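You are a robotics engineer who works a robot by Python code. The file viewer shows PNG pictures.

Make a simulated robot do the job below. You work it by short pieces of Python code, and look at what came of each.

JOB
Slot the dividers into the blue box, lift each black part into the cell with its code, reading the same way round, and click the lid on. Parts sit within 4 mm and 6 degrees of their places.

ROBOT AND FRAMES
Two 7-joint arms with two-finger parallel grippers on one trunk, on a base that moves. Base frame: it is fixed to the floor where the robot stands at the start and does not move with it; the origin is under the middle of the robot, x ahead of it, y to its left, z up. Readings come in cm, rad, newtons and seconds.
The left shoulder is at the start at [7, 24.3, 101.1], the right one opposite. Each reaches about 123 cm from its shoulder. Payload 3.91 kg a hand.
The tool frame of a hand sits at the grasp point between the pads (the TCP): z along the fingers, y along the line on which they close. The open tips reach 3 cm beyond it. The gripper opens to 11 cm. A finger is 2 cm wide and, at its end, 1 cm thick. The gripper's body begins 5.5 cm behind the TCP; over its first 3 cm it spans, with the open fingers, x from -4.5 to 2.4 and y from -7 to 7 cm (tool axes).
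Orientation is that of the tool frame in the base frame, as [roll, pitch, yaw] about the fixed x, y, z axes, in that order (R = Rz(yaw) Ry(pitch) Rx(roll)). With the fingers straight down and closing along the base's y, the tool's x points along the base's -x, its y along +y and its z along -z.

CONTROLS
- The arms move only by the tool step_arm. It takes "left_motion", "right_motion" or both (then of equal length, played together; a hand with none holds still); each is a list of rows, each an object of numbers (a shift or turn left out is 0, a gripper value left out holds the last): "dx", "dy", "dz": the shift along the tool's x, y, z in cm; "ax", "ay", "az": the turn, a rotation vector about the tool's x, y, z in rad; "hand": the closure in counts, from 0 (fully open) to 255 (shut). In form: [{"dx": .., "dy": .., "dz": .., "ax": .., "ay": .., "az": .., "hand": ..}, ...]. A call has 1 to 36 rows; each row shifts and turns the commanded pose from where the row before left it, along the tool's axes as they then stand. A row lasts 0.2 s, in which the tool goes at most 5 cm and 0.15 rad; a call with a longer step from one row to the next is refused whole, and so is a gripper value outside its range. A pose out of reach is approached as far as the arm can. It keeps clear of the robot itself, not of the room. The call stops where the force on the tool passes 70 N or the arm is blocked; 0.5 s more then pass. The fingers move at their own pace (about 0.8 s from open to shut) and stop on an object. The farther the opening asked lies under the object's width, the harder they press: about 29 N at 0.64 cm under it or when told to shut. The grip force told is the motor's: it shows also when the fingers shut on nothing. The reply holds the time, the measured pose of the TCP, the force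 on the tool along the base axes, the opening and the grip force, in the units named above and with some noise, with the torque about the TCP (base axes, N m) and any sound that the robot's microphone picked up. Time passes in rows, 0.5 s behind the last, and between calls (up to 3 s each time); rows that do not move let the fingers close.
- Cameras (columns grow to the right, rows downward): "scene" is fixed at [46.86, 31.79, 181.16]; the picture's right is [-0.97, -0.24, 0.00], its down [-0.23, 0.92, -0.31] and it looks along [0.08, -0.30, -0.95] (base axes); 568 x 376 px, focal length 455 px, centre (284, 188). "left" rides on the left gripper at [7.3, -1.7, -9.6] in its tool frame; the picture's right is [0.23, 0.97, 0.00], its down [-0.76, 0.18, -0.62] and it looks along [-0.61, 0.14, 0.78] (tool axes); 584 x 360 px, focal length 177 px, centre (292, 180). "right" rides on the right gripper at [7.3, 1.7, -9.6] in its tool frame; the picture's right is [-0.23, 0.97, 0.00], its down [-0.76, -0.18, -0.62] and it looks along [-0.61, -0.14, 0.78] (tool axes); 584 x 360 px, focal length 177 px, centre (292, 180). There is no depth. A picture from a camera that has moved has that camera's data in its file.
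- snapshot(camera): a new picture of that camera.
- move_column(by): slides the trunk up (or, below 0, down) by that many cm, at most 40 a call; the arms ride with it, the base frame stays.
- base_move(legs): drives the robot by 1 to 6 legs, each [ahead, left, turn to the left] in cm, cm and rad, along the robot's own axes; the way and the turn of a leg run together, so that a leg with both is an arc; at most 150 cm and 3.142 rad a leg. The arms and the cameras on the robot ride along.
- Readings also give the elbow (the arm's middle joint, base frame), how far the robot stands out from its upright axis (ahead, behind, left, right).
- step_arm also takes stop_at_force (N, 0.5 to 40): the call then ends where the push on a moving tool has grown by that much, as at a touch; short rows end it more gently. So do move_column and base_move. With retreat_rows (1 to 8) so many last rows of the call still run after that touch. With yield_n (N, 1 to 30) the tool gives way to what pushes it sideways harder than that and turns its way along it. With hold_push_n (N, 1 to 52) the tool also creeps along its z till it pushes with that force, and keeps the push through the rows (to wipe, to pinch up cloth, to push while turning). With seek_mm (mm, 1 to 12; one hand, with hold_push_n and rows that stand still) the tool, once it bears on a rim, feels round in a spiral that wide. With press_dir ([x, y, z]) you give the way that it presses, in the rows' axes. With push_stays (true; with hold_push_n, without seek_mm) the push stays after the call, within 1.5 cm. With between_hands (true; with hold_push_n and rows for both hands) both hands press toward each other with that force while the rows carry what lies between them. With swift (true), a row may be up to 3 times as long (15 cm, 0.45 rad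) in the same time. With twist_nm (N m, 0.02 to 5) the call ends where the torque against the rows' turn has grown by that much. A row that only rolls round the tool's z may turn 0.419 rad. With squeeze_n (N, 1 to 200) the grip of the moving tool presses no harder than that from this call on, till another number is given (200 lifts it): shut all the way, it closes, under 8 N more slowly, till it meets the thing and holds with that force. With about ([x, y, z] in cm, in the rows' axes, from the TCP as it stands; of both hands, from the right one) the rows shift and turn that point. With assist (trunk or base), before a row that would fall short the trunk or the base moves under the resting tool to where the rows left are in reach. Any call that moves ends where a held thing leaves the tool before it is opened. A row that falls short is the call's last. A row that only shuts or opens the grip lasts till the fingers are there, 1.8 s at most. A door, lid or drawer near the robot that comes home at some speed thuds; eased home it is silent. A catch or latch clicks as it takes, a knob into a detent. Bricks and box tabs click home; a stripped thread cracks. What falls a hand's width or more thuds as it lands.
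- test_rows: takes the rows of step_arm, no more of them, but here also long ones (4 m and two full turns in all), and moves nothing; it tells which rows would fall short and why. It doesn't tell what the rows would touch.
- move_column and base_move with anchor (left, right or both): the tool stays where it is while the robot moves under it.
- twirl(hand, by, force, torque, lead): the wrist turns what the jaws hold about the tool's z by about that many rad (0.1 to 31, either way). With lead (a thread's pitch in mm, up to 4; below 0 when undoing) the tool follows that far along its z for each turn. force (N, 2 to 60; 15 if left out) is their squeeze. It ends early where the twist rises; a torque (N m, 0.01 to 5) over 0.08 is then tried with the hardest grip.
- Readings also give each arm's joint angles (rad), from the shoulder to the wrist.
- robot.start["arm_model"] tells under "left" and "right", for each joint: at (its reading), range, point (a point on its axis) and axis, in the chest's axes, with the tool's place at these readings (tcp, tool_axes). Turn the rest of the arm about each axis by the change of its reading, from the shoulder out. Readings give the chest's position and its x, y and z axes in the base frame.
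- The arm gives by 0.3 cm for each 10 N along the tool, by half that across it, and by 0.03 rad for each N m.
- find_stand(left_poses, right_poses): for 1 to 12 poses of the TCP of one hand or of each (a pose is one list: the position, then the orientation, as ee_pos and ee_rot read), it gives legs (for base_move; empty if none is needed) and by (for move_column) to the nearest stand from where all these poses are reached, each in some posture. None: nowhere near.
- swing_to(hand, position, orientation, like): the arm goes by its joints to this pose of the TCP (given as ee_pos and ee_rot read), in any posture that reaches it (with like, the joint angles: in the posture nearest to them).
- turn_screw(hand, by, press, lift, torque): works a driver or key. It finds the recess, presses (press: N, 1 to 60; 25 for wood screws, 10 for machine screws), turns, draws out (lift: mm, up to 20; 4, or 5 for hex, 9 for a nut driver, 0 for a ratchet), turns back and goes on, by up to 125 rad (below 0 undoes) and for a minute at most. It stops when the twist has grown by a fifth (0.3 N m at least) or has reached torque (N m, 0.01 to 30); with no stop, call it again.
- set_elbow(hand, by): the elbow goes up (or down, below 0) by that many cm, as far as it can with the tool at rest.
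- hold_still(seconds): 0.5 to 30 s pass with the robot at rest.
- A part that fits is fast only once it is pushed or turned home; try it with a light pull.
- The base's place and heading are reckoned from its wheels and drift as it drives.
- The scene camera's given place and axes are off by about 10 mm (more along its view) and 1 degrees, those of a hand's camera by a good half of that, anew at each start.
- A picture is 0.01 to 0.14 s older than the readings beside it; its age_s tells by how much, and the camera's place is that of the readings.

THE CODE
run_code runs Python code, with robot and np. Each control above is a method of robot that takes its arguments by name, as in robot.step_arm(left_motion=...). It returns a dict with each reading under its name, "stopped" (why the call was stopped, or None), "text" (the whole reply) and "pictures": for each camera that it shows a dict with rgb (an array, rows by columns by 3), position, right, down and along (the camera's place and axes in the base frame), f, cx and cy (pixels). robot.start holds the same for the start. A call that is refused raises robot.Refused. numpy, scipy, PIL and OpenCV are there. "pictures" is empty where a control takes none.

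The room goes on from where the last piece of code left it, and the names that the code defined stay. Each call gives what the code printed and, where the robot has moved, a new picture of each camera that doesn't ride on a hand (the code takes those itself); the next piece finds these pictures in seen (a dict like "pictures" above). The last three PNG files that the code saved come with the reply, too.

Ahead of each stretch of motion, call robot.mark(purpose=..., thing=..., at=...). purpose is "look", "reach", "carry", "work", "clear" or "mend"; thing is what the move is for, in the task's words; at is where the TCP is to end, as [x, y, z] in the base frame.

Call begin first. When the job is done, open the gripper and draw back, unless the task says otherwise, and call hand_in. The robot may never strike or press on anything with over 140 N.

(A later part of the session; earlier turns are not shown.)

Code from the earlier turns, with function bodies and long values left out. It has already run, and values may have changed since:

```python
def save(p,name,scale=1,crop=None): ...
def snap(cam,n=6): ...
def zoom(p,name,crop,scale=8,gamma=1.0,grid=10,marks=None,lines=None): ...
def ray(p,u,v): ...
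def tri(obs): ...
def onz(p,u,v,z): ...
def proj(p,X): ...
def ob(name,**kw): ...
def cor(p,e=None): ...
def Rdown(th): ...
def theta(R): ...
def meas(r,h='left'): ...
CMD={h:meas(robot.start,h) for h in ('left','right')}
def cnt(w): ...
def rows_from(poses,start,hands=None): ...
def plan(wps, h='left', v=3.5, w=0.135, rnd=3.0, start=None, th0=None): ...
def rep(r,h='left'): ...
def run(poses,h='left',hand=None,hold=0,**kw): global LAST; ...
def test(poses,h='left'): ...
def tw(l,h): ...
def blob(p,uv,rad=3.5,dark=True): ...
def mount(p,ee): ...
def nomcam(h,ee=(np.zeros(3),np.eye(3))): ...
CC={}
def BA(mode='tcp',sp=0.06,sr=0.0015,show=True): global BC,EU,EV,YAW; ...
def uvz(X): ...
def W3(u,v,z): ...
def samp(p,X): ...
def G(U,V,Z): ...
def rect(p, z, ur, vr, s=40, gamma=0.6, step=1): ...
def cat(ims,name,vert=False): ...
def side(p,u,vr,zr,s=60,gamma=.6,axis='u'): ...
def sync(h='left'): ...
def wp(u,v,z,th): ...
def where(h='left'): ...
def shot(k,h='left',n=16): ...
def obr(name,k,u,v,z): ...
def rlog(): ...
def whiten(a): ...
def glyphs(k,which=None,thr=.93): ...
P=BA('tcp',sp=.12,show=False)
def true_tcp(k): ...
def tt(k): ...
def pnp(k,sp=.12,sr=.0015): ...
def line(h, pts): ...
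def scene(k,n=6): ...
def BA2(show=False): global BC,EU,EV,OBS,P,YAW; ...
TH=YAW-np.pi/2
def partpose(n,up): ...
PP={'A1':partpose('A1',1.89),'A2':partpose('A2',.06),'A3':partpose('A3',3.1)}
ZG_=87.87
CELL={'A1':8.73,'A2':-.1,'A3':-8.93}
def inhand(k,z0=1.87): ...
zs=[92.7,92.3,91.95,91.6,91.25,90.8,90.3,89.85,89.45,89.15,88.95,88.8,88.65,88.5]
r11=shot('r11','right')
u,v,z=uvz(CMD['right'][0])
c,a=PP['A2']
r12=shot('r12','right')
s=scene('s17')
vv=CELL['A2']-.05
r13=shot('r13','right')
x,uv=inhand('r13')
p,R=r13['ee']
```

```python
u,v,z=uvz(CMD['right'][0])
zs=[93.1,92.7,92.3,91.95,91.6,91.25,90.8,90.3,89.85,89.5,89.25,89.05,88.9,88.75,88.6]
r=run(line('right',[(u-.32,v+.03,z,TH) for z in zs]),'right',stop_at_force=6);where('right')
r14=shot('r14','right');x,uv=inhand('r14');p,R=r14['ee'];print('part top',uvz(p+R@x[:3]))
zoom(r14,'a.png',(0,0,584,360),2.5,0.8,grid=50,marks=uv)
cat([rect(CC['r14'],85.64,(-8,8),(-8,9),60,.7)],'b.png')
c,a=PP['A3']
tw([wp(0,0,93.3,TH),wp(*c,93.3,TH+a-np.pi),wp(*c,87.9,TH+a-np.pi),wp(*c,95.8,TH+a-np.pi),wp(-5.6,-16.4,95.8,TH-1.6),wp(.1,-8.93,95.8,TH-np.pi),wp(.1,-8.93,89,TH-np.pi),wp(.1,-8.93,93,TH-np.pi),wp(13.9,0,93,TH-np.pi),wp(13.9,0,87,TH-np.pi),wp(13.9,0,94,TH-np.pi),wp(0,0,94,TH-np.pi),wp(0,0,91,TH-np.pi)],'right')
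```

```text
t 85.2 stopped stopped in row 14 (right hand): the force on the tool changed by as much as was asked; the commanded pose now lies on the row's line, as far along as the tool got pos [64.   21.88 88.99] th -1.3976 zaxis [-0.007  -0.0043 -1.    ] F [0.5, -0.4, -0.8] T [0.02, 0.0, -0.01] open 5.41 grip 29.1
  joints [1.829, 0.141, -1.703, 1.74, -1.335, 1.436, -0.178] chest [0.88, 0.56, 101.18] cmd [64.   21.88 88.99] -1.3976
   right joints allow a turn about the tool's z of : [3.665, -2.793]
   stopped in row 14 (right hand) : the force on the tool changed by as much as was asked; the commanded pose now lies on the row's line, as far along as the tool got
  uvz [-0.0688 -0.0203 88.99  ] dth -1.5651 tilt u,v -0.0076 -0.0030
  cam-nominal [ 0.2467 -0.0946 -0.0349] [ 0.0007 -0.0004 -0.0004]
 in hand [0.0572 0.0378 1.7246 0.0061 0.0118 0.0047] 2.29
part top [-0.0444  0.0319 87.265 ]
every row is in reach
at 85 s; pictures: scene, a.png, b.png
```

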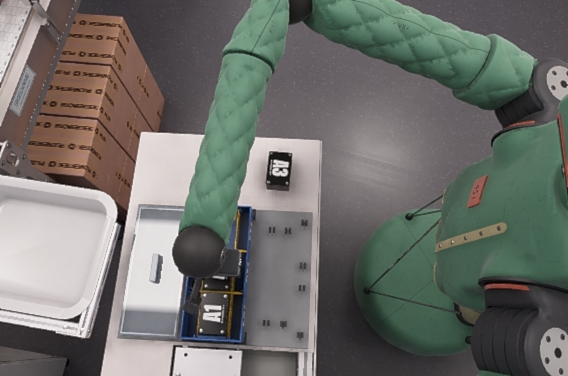

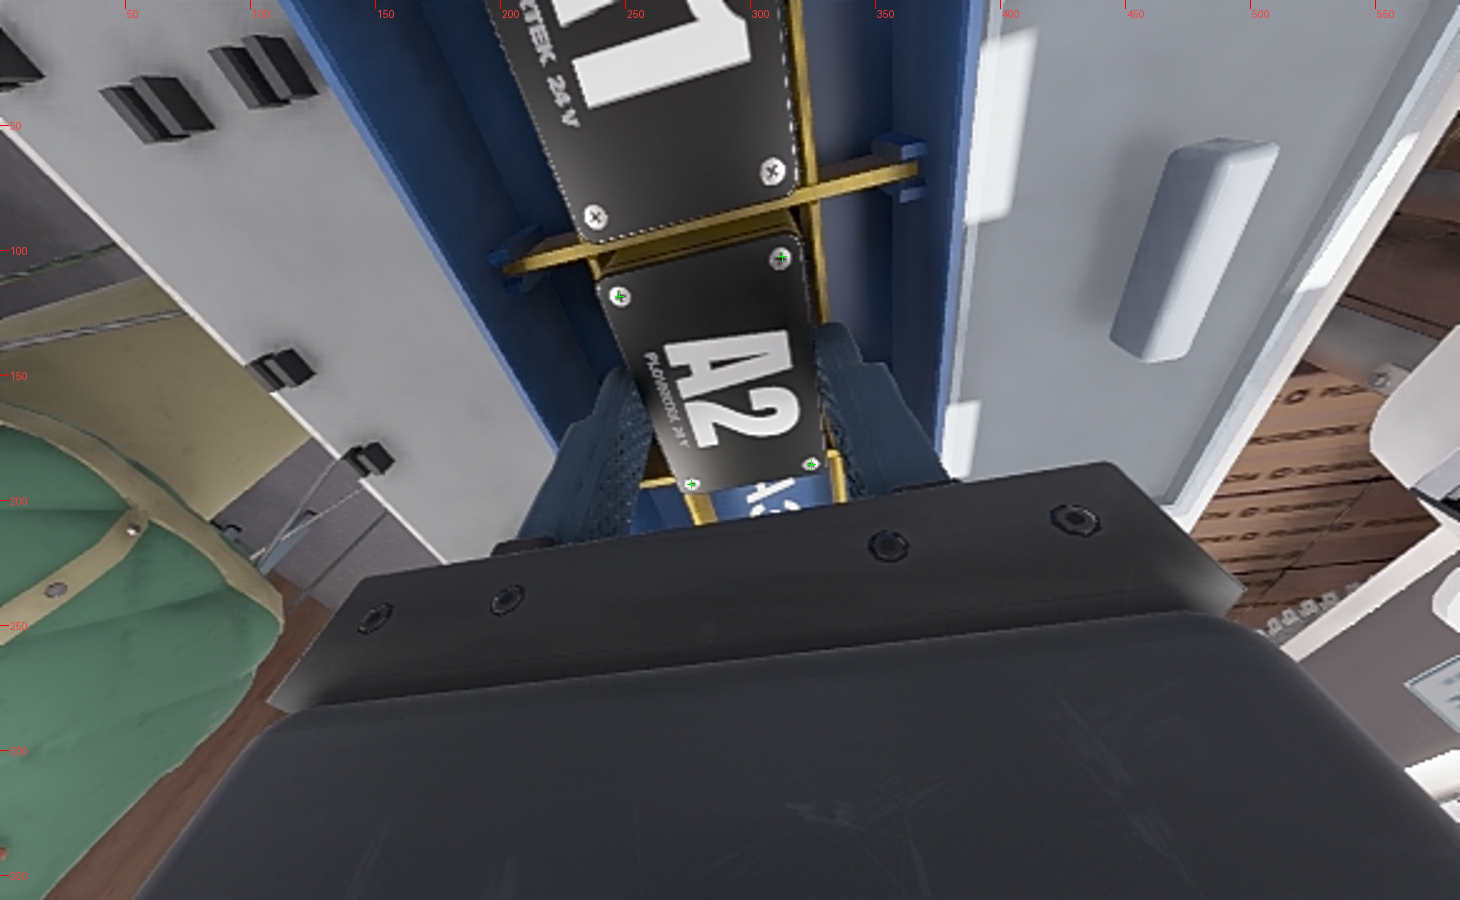

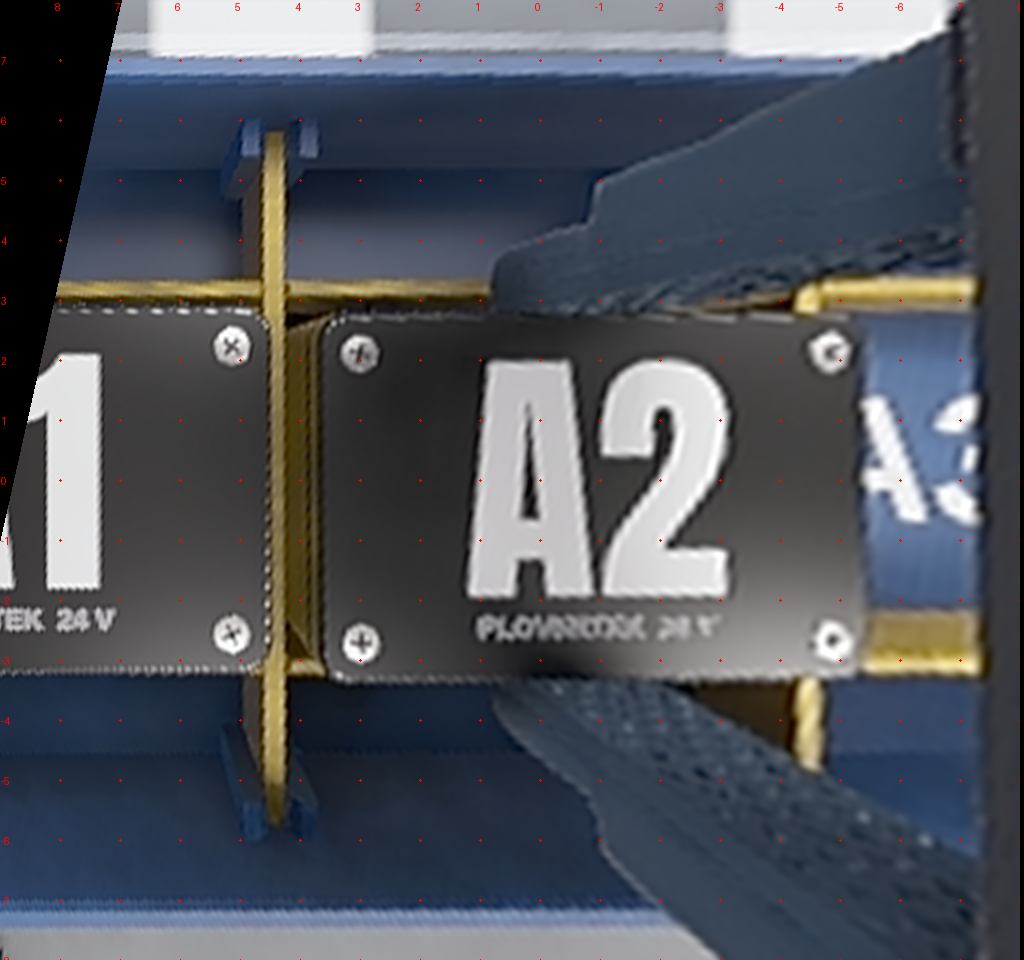

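```python
sync('right');u,v,z=uvz(CMD['right'][0])
robot.mark(purpose='clear',thing='black part A2',at=W3(u,v,92.5).tolist())
r=run([CMD['right']],'right',hand=cnt(7.0))
c,a=PP['A3'];t3_=TH+a-np.pi
robot.mark(purpose='reach',thing='black part A3',at=W3(*c,ZG_).tolist())
r=run(plan([wp(u,v,93.3,TH),wp(c[0]-.08,c[1],93.3,t3_),wp(c[0]-.08,c[1],ZG_+.08,t3_)],'right',v=3.3,rnd=2.0),'right',hand=[None,None,None,cnt(7.6)],hold=1);where('right')
r15=shot('r15','right');s=scene('s18');glyphs('s18');x,uv=inhand('r15')
zoom(r15,'a.png',(0,0,584,360),2.5,0.8,grid=50,marks=[proj(CC['r15'],P['A3'+k]) for k in 'abcd']);zoom(s,'c.png',(150,180,330,360),7,0.7)
```

```text
t 85.8 stopped None pos [63.9  21.67 89.08] th -1.3986 zaxis [ 0.0009 -0.0019 -1.    ] F [0.7, 0.5, 0.7] T [-0.02, 0.05, 0.0] open 7.01 grip 0.0
  joints [1.831, 0.143, -1.705, 1.745, -1.342, 1.431, -0.175] chest [0.86, 0.55, 101.19] cmd [64.   21.88 88.99] -1.3976
   left_mean force : [0.45, 0.13, -0.17]
   right_mean force : [0.25, -0.14, -0.13]
   right joints allow a turn about the tool's z of : [3.665, -2.793]
t 88.7 stopped None pos [56.66 -3.45 88.04] th -1.4496 zaxis [-0.     0.005 -1.   ] F [0.0, 0.9, 0.4] T [-0.02, -0.05, 0.01] open 7.59 grip 0.1
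  joints [1.855, 0.634, -1.74, 2.215, -1.395, 1.429, -0.141] chest [0.83, 0.27, 101.12] cmd [56.726 -3.452 87.95 ] -1.4431
   right joints allow a turn about the tool's z of : [3.491, -2.793]
  uvz [-11.5298 -23.7717  88.04  ] dth -1.6171 tilt u,v 0.0008 0.0050
  cam-nominal [ 0.1949 -0.0736 -0.0674] [-0.     -0.0017 -0.0002]
s18 {'gA1': ([0.34, -0.5], np.float64(0.642)), 'g1': ([0.4, -0.16], np.float64(0.619)), 'gA2': ([0.25, -0.55], np.float64(0.634)), 'g2': ([0.43, -0.31], np.float64(0.62)), 'gA3': ([0.06, 0.03], np.float64(0.994)), 'g3': ([0.06, 0.03], np.float64(0.986))}
 in hand [ 0.0574  0.1983  1.9364  0.0029  0.0052 -0.0023] 0.61
at 89 s; pictures: scene, a.png, c.png
```

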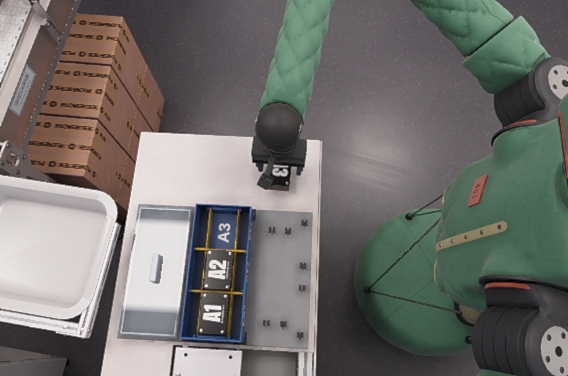

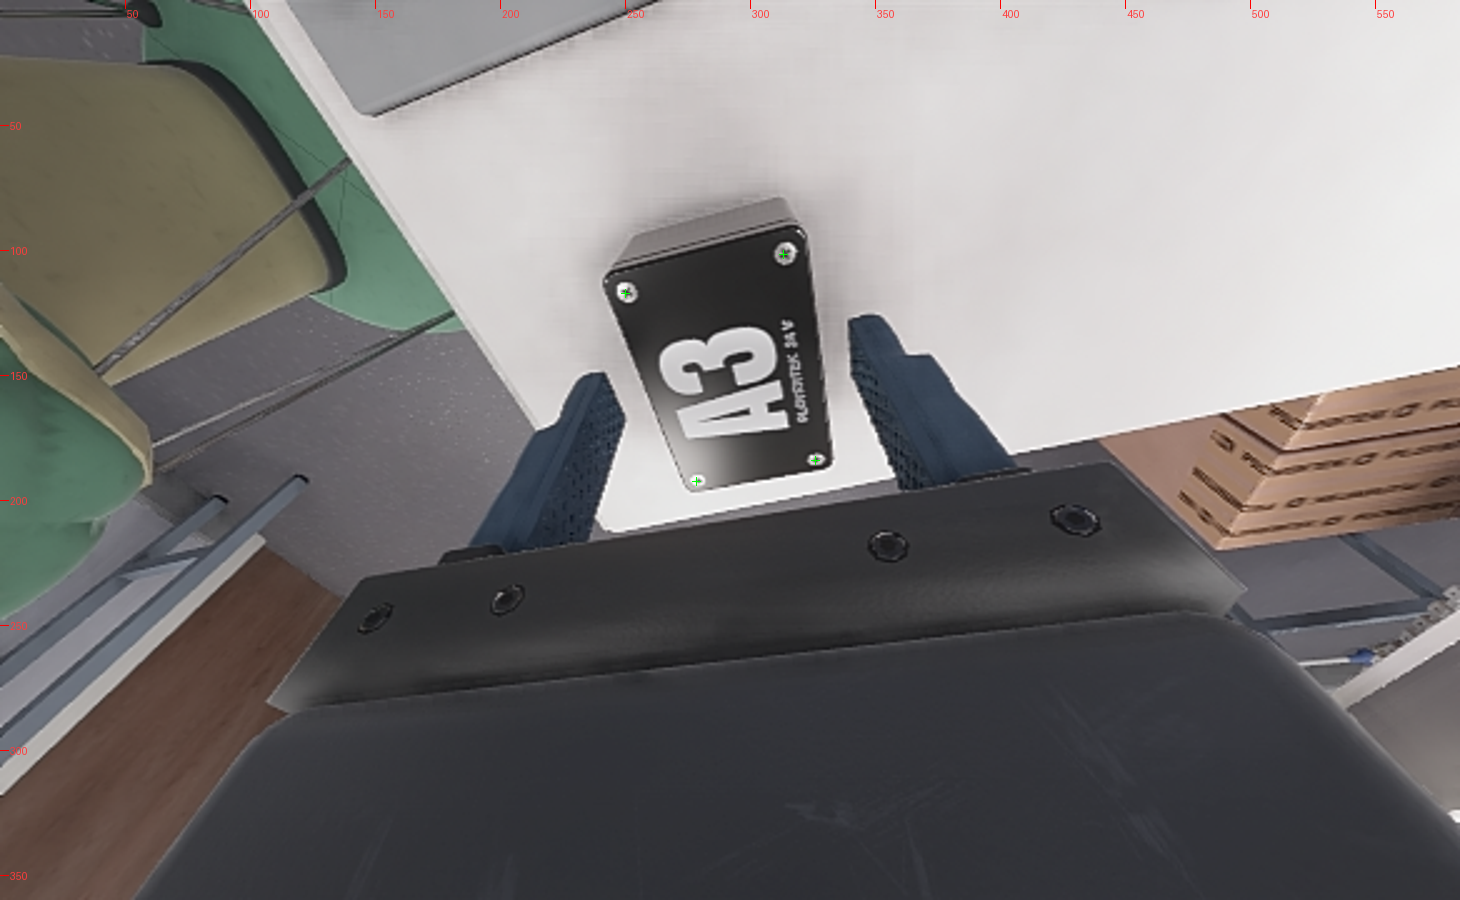

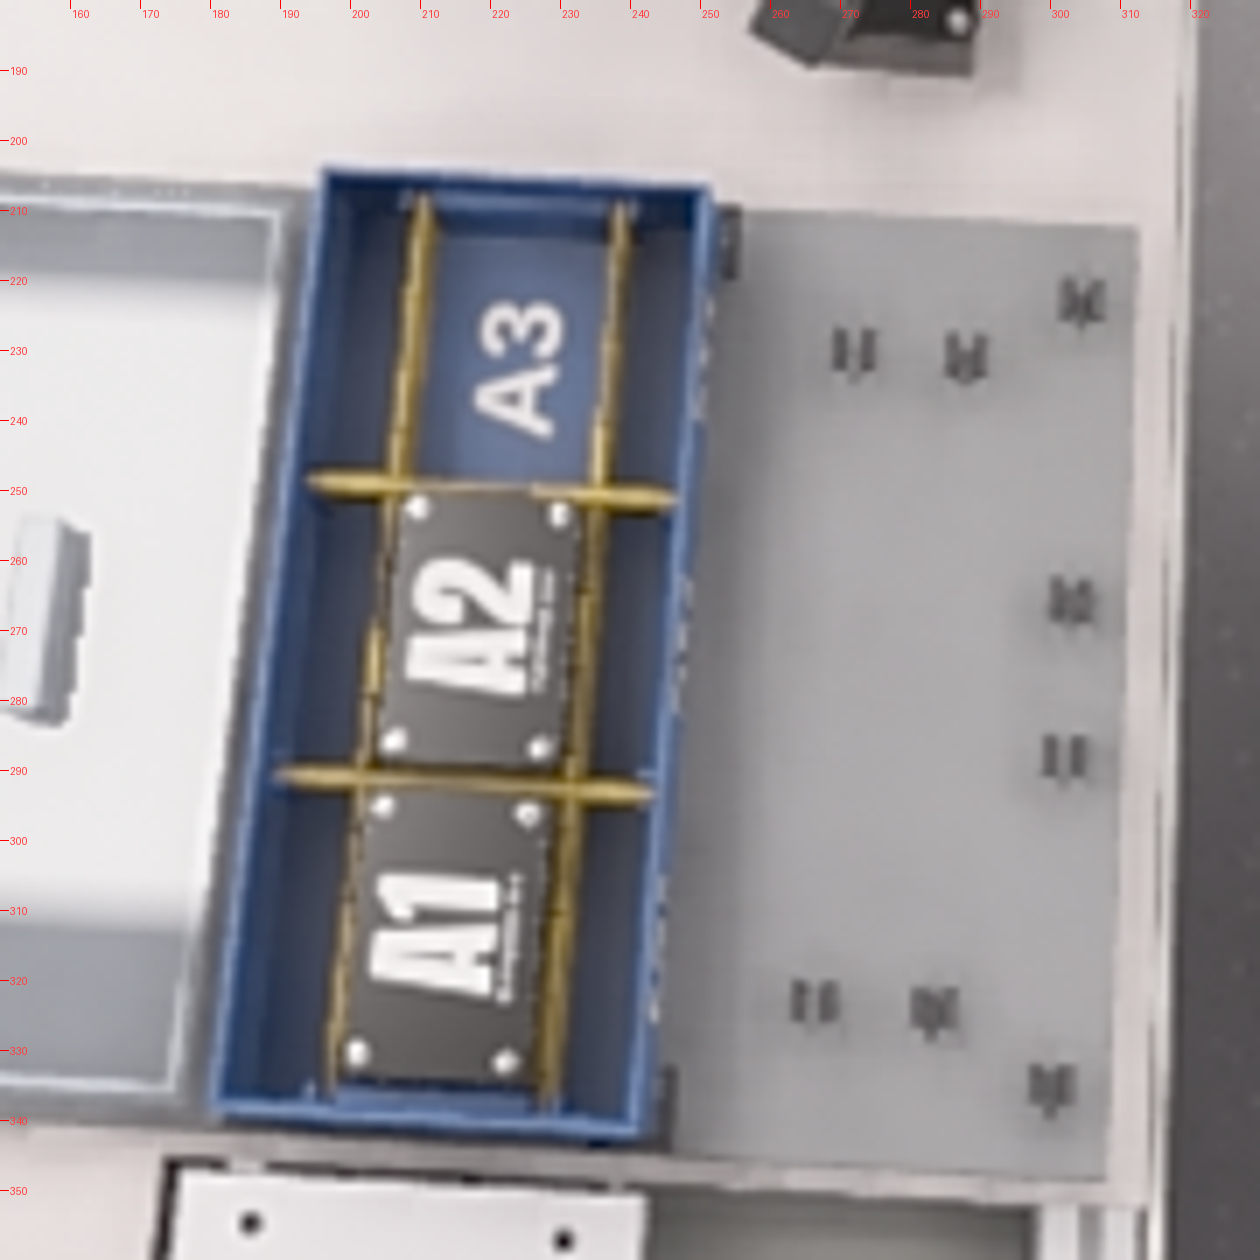

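```python
r=run(line('right',[(c[0]+.06,c[1],ZG_-.03,t3_)]),'right',hand=[255]*3,hold=2)
T4=TH-np.pi
robot.mark(purpose='carry',thing='black part A3',at=W3(.1,CELL['A3'],89).tolist())
ps=plan([wp(c[0]+.06,c[1],90,t3_),wp(c[0]+.5,c[1]+.5,95.8,t3_-.3),wp(.05,CELL['A3']+.05,95.8,T4),wp(.05,CELL['A3']+.05,93.4,T4)],'right',v=3,w=.142,rnd=1.8);print(len(ps))
r=run(ps,'right',hold=1);where('right')
r16=shot('r16','right');x,uv=inhand('r16')
p,R=r16['ee'];print('part top',uvz(p+R@x[:3]),'bottom',uvz(p+R@(x[:3]+[0,0,4])))
zoom(r16,'a.png',(0,0,584,360),2.5,0.8,grid=50,marks=uv)
cat([rect(CC['r16'],85.64,(-8,8),(-16,2),70,.7)],'b.png')
cat([rect(CC['r16'],87.79,(-8,8),(-16,-4),70,.7)],'c.png')
```

```text
t 89.9 stopped None pos [56.72 -3.45 87.88] th -1.4496 zaxis [ 0.002   0.0053 -1.    ] F [0.2, -0.3, 0.3] T [0.01, 0.02, 0.01] open 5.41 grip 29.2
  joints [1.854, 0.632, -1.74, 2.211, -1.398, 1.429, -0.141] chest [0.83, 0.29, 101.11] cmd [56.864  -3.4286 87.84  ] -1.4431
   left_mean force : [0.12, -0.22, -0.1]
   right_mean force : [-0.03, -0.02, 0.85]
   right joints allow a turn about the tool's z of : [3.491, -2.793]
25
t 95.5 stopped None pos [65.46 13.11 93.46] th 1.7386 zaxis [ 0.0086  0.0004 -1.    ] F [0.8, 0.2, -0.5] T [-0.02, 0.01, -0.02] open 5.41 grip 28.5
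  joints [2.161, 0.225, -2.0, 1.833, -1.065, 1.189, 2.789] chest [0.73, 0.56, 101.11] cmd [65.5945 13.1641 93.4   ] 1.7383
   right joints allow a turn about the tool's z of : [0.873, -5.934]
  uvz [-0.0916 -8.911  93.46  ] dth 1.5711 tilt u,v 0.0086 -0.0010
  cam-nominal [ 0.2398  0.1157 -0.0223] [ 0.0004  0.0005 -0.0002]
 in hand [ 0.0545  0.0065  1.8506 -0.0024 -0.0066 -0.0088] 0.47
part top [-0.0822 -8.9673 91.6094] bottom [-0.0478 -8.9713 87.6096]
at 96 s; pictures: scene, a.png, b.png, c.png
```

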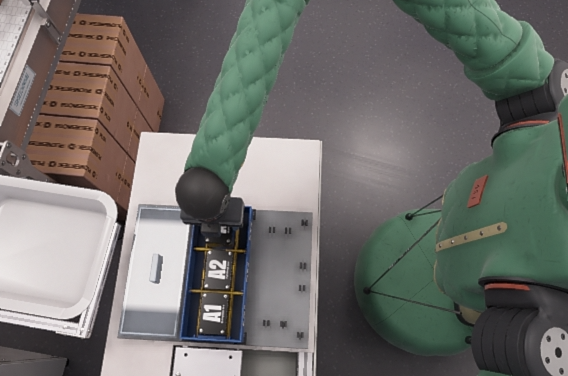

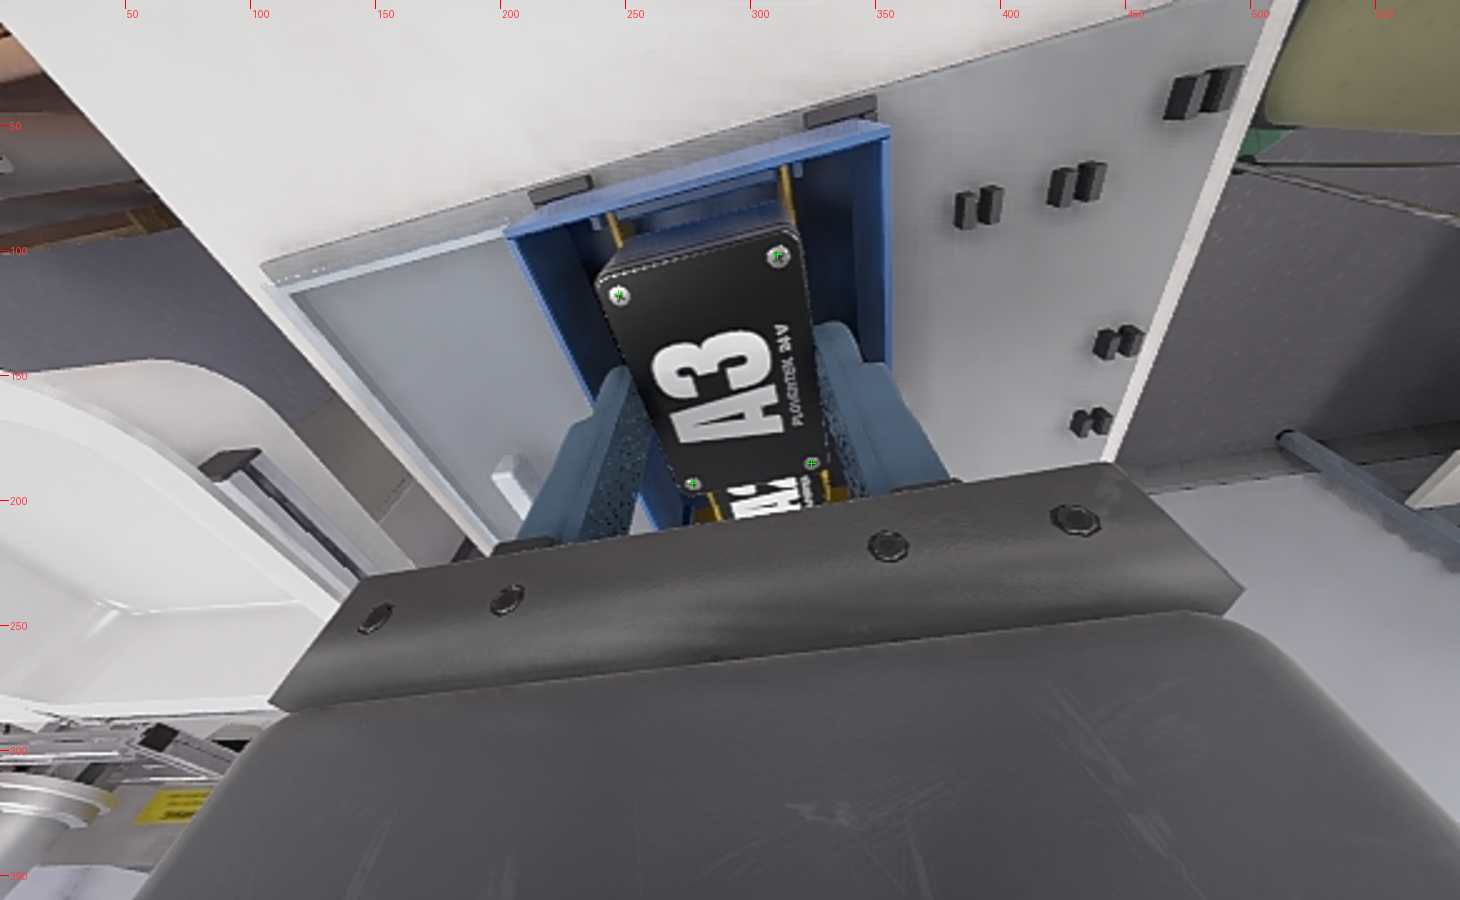

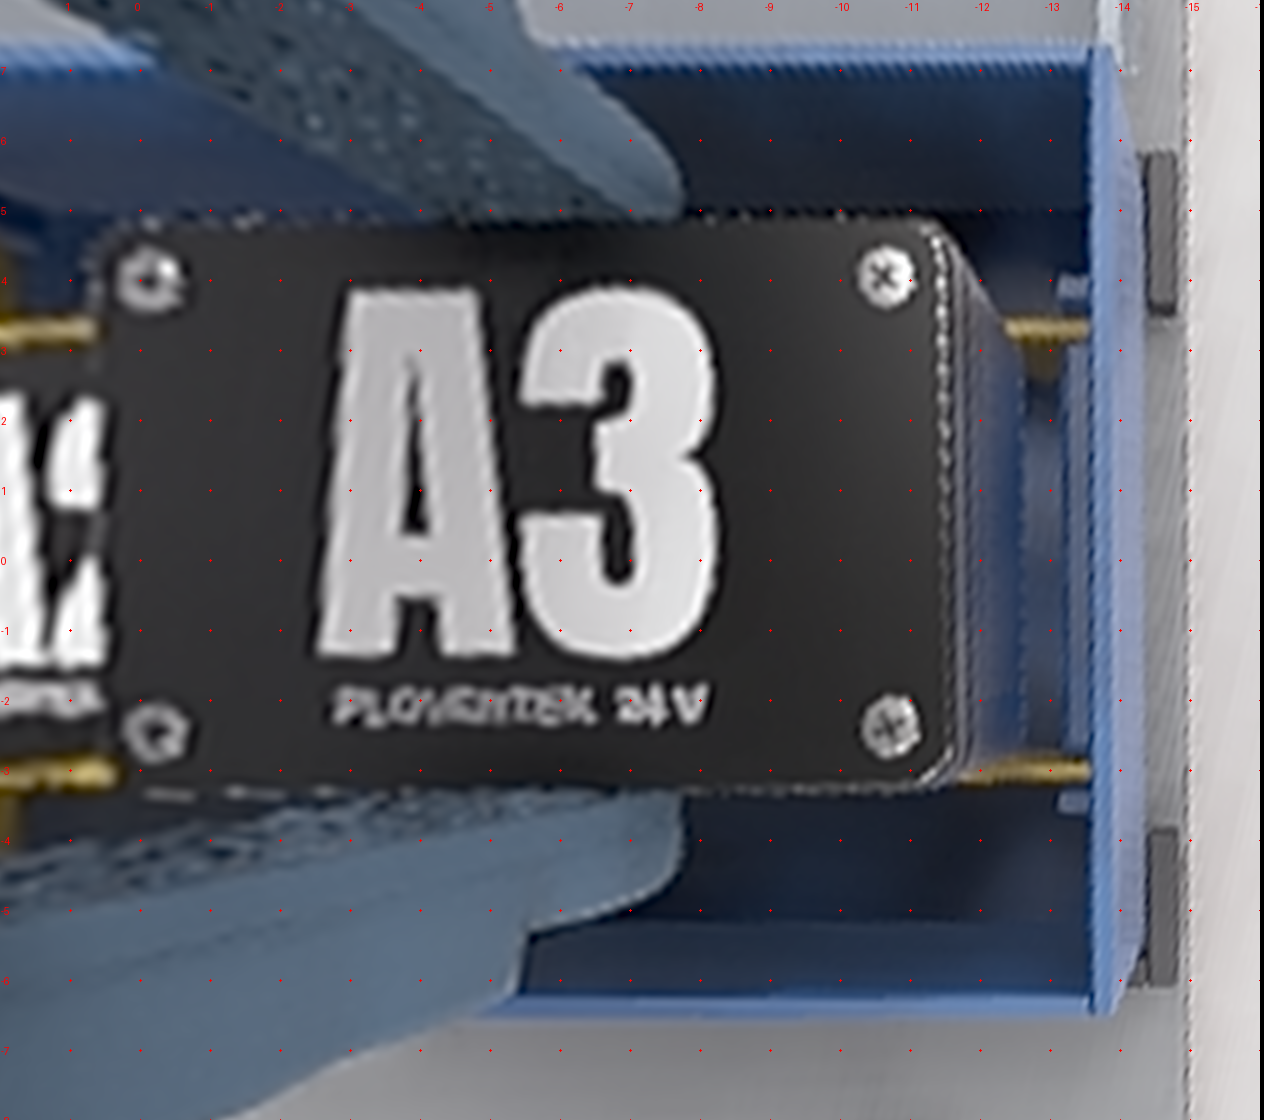

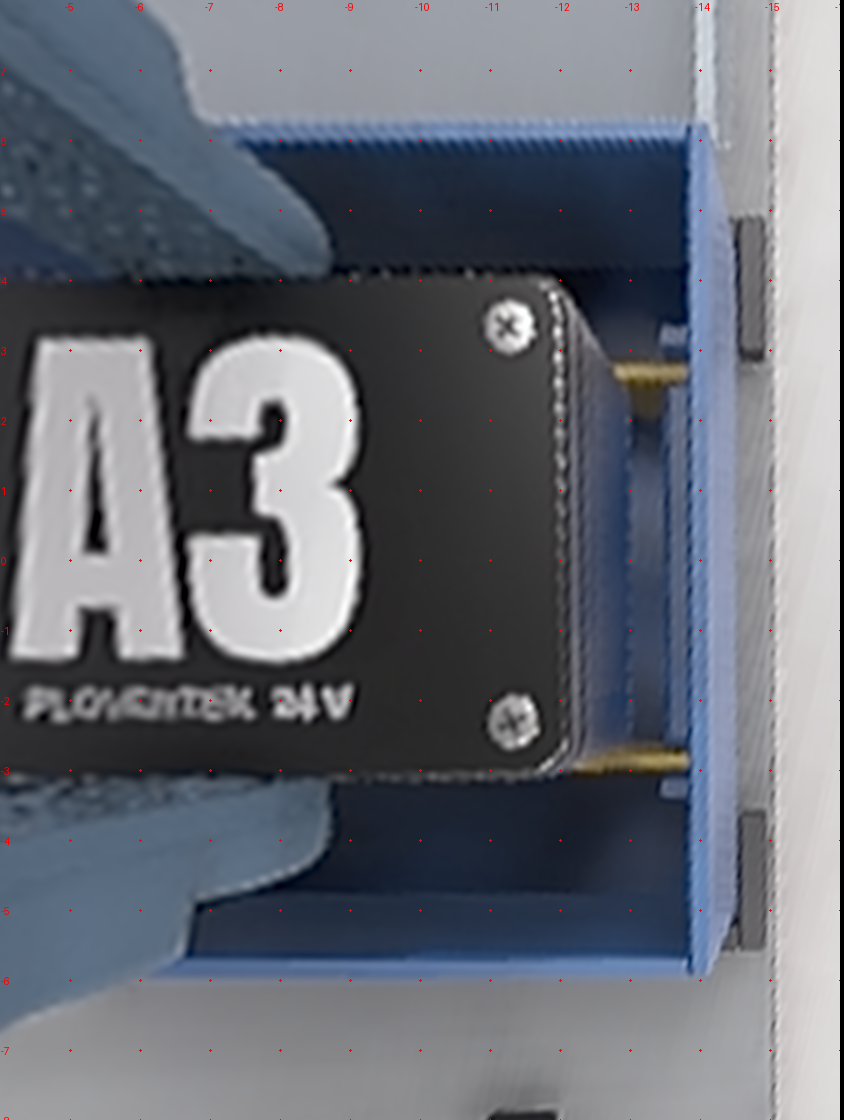

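```python
u,v,z=uvz(CMD['right'][0])
zs=[93.1,92.7,92.3,91.95,91.6,91.25,90.8,90.3,89.85,89.5,89.25,89.05,88.9,88.75,88.6]
r=run(line('right',[(u+.19,v+.02,z,T4-.005) for z in zs]),'right',stop_at_force=6);where('right')
r17=shot('r17','right');x,uv=inhand('r17');p,R=r17['ee'];print('part top',uvz(p+R@x[:3]))
zoom(r17,'a.png',(0,0,584,360),2.5,0.8,grid=50,marks=uv)
cat([rect(CC['r17'],85.64,(-8,8),(-16,0),60,.7)],'b.png')
cat([rect(CC['r11'],83.58,(6,22),(8,16),70,1.6),rect(CC['r17'],83.58,(6,22),(-16,-8),70,1.6),rect(CC['r1'],83.58,(6,22),(-16,-9),70,1.6)],'c.png')
```

```text
t 98.8 stopped stopped in row 14 (right hand): the force on the tool changed by as much as was asked; the commanded pose now lies on the row's line, as far along as the tool got pos [65.77 13.18 89.08] th 1.7306 zaxis [ 0.0068 -0.0009 -1.    ] F [0.5, 0.4, -1.3] T [0.01, -0.02, -0.04] open 5.41 grip 28.8
  joints [2.121, 0.209, -2.037, 1.84, -1.11, 1.14, 2.815] chest [0.76, 0.56, 101.1] cmd [65.77 13.18 89.08] 1.7306
   right joints allow a turn about the tool's z of : [0.698, -5.934]
   stopped in row 14 (right hand) : the force on the tool changed by as much as was asked; the commanded pose now lies on the row's line, as far along as the tool got
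  uvz [ 0.2257 -8.8936 89.08  ] dth 1.5631 tilt u,v 0.0066 -0.0021
  cam-nominal [ 0.3223 -0.0414 -0.0032] [0.0018 0.     0.0002]
 in hand [ 0.0525  0.0036  1.8581 -0.0009 -0.0071 -0.008 ] 0.51
part top [ 0.2339 -8.9499 87.222 ]
at 99 s; pictures: scene, a.png, b.png, c.png
```

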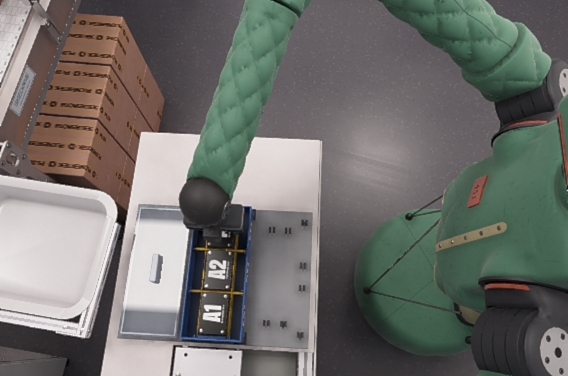

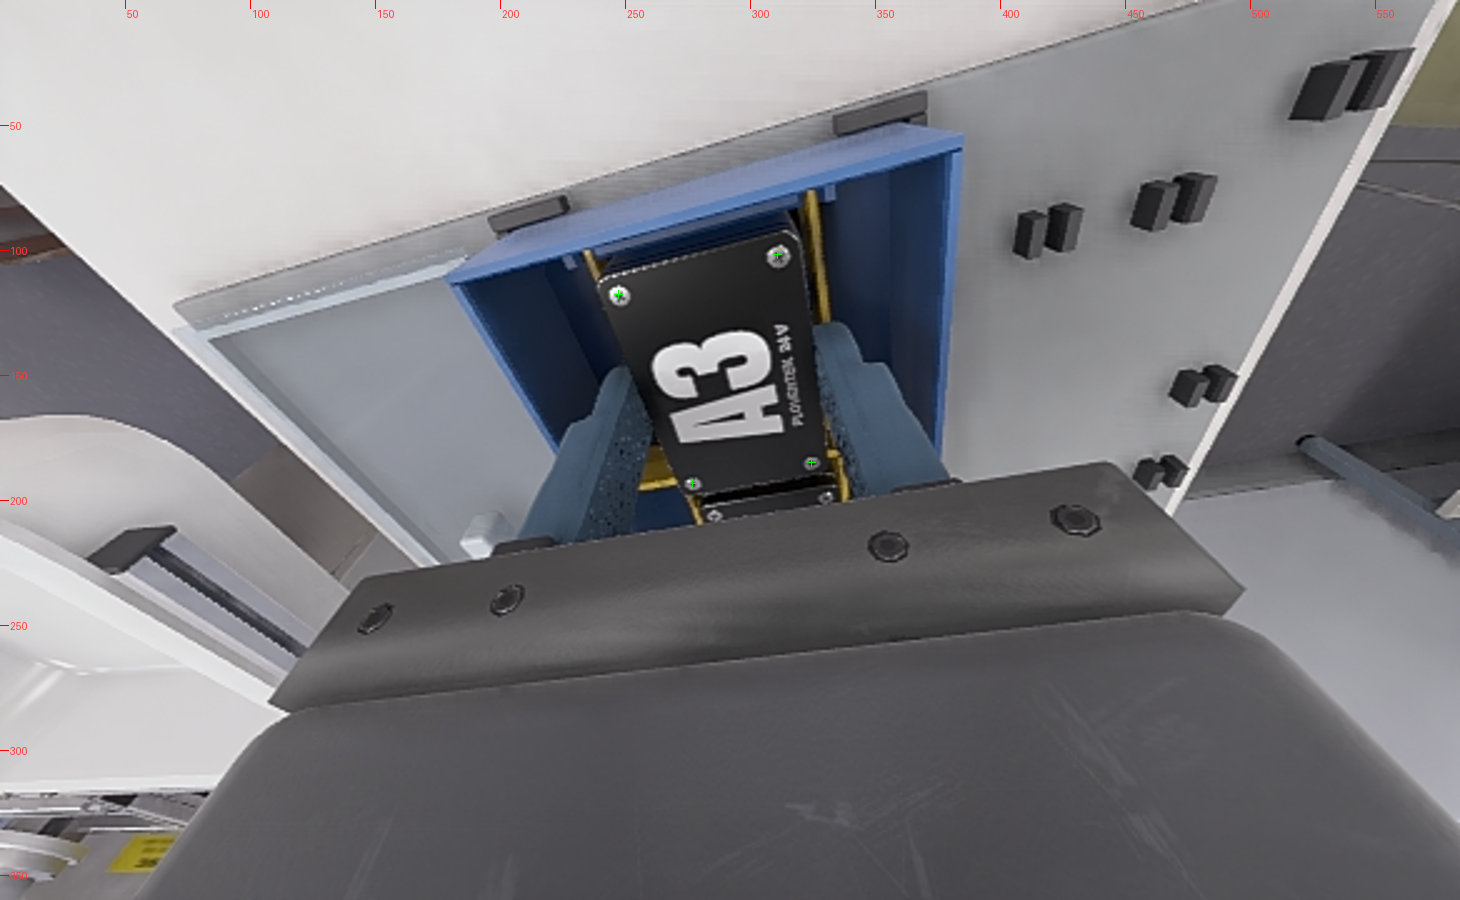

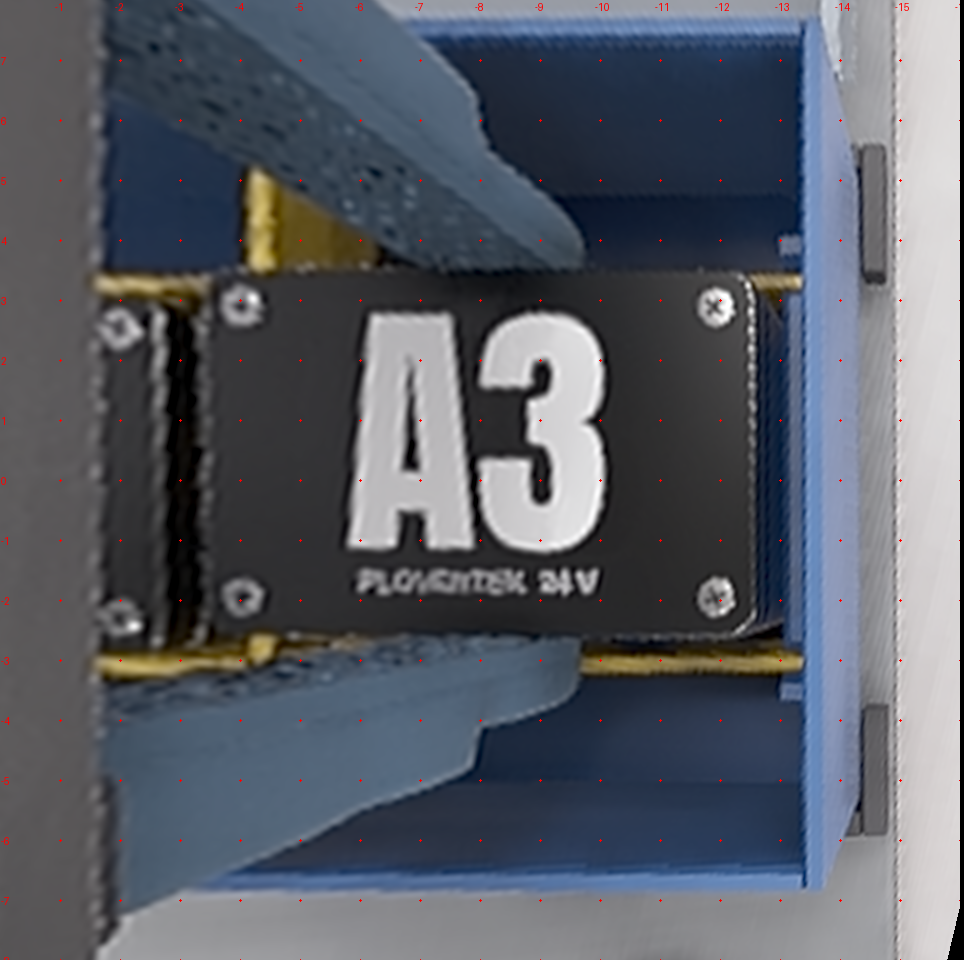

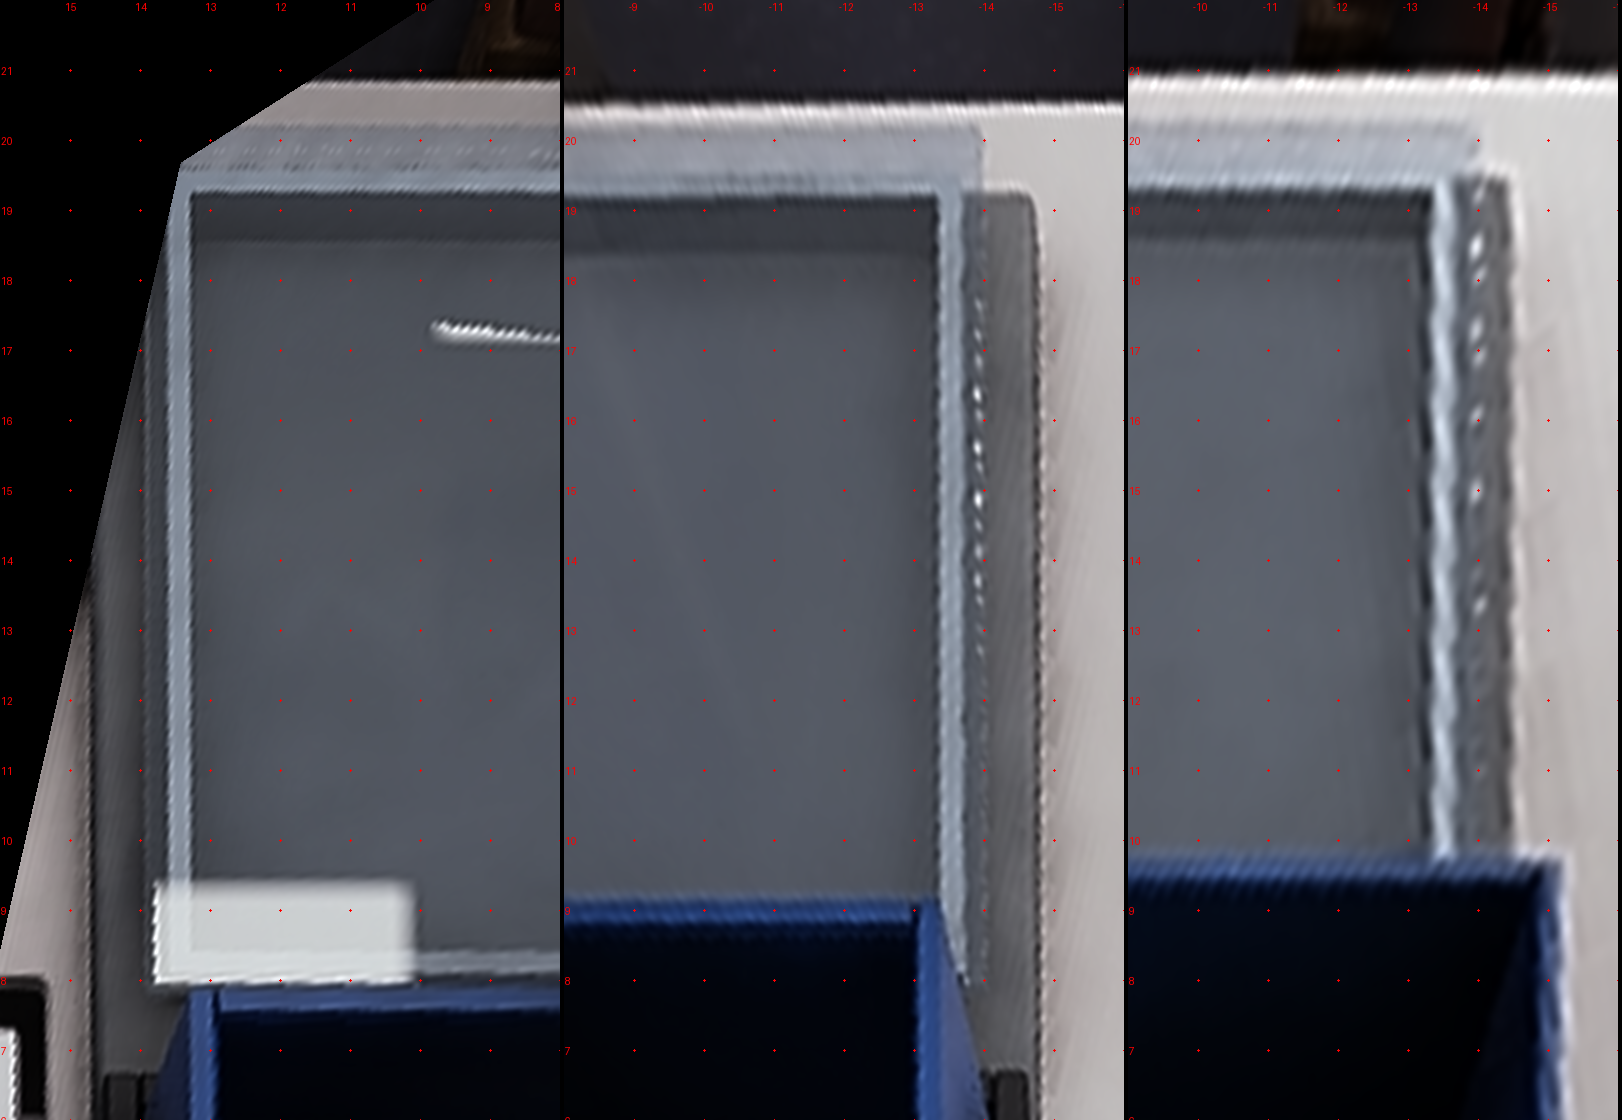

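```python
sync('right');u,v,z=uvz(CMD['right'][0])
robot.mark(purpose='clear',thing='black part A3',at=W3(u,v,92.5).tolist())
r=run([CMD['right']],'right',hand=cnt(7.0))
robot.mark(purpose='reach',thing='lid',at=W3(14.1,-.1,86.9).tolist())
ps=plan([wp(u,v,93.0,T4),wp(14.1,-.1,93.0,T4),wp(14.1,-.1,86.95,T4)],'right',v=2.5,rnd=1.8);print([round(p[0][2],1) for p in ps])
r=run(ps,'right',hand=[None,None,None,cnt(3.4)],hold=1);where('right')
r18=shot('r18','right');s=scene('s19')
zoom(r18,'a.png',(0,0,584,360),2.5,1.0,grid=50)
cat([rect(CC['r18'],85.5,(11,17),(-5,5),80,1.3),rect(CC['r18'],83.6,(6,22),(-10,5),60,1.3)],'b.png',True)
cat([rect(CC['s19'],87.2,(-7,7),(-15,15),50,.7)],'c.png')
for n,v0 in CELL.items():
    Q=np.array([uvz(onz(CC['s19'],*blob(s,tuple(proj(CC['s19'],W3(.12+a*2.135,v0+b*3.48,87.2))),2.2,False),87.2)) for a in (1,-1) for b in (1,-1)])
    print(n,Q.mean(0),'yaw',-((Q[0]+Q[2]-Q[1]-Q[3])[0])/13.92)
```

```text
t 99.4 stopped None pos [65.79 13.16 89.03] th 1.7306 zaxis [ 0.0068 -0.0009 -1.    ] F [1.3, -0.4, -1.0] T [0.0, -0.02, -0.01] open 7.02 grip 0.1
  joints [2.119, 0.209, -2.039, 1.838, -1.11, 1.141, 2.813] chest [0.75, 0.56, 101.1] cmd [65.77 13.18 89.08] 1.7306
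   left_mean force : [-0.21, 0.28, -0.14]
   right_mean force : [0.16, 0.02, -0.2]
   right joints allow a turn about the tool's z of : [0.698, -5.934]
[np.float64(90.1), np.float64(92.1), np.float64(93.0), np.float64(93.0), np.float64(93.0), np.float64(93.0), np.float64(93.0), np.float64(93.0), np.float64(92.3), np.float64(89.9), np.float64(87.9), np.float64(87.0)]
t 102.4 stopped None pos [77.86 24.06 86.85] th 1.7386 zaxis [-0.0029  0.0076 -1.    ] F [1.7, 0.0, 0.3] T [-0.03, 0.03, 0.02] open 3.41 grip 0.0
  joints [1.972, -0.01, -2.012, 1.382, -1.07, 1.237, 2.621] chest [0.86, 0.5, 101.13] cmd [77.9837 24.1641 86.95  ] 1.7383
   right joints allow a turn about the tool's z of : [0.698, -5.585]
  uvz [13.9607 -0.182  86.85  ] dth 1.5711 tilt u,v -0.0016 0.0080
  cam-nominal [ 0.1891  0.1743 -0.054 ] [-0.003  -0.0024 -0.0004]
A1 [ 0.1157  8.6879 87.2   ] yaw -0.0003870635607330504
A2 [-0.0178 -0.1446 87.2   ] yaw 0.006146998384812316
A3 [ 0.3216 -8.9087 87.2   ] yaw -0.0032201962947865184
at 102 s; pictures: scene, a.png, b.png, c.png
```

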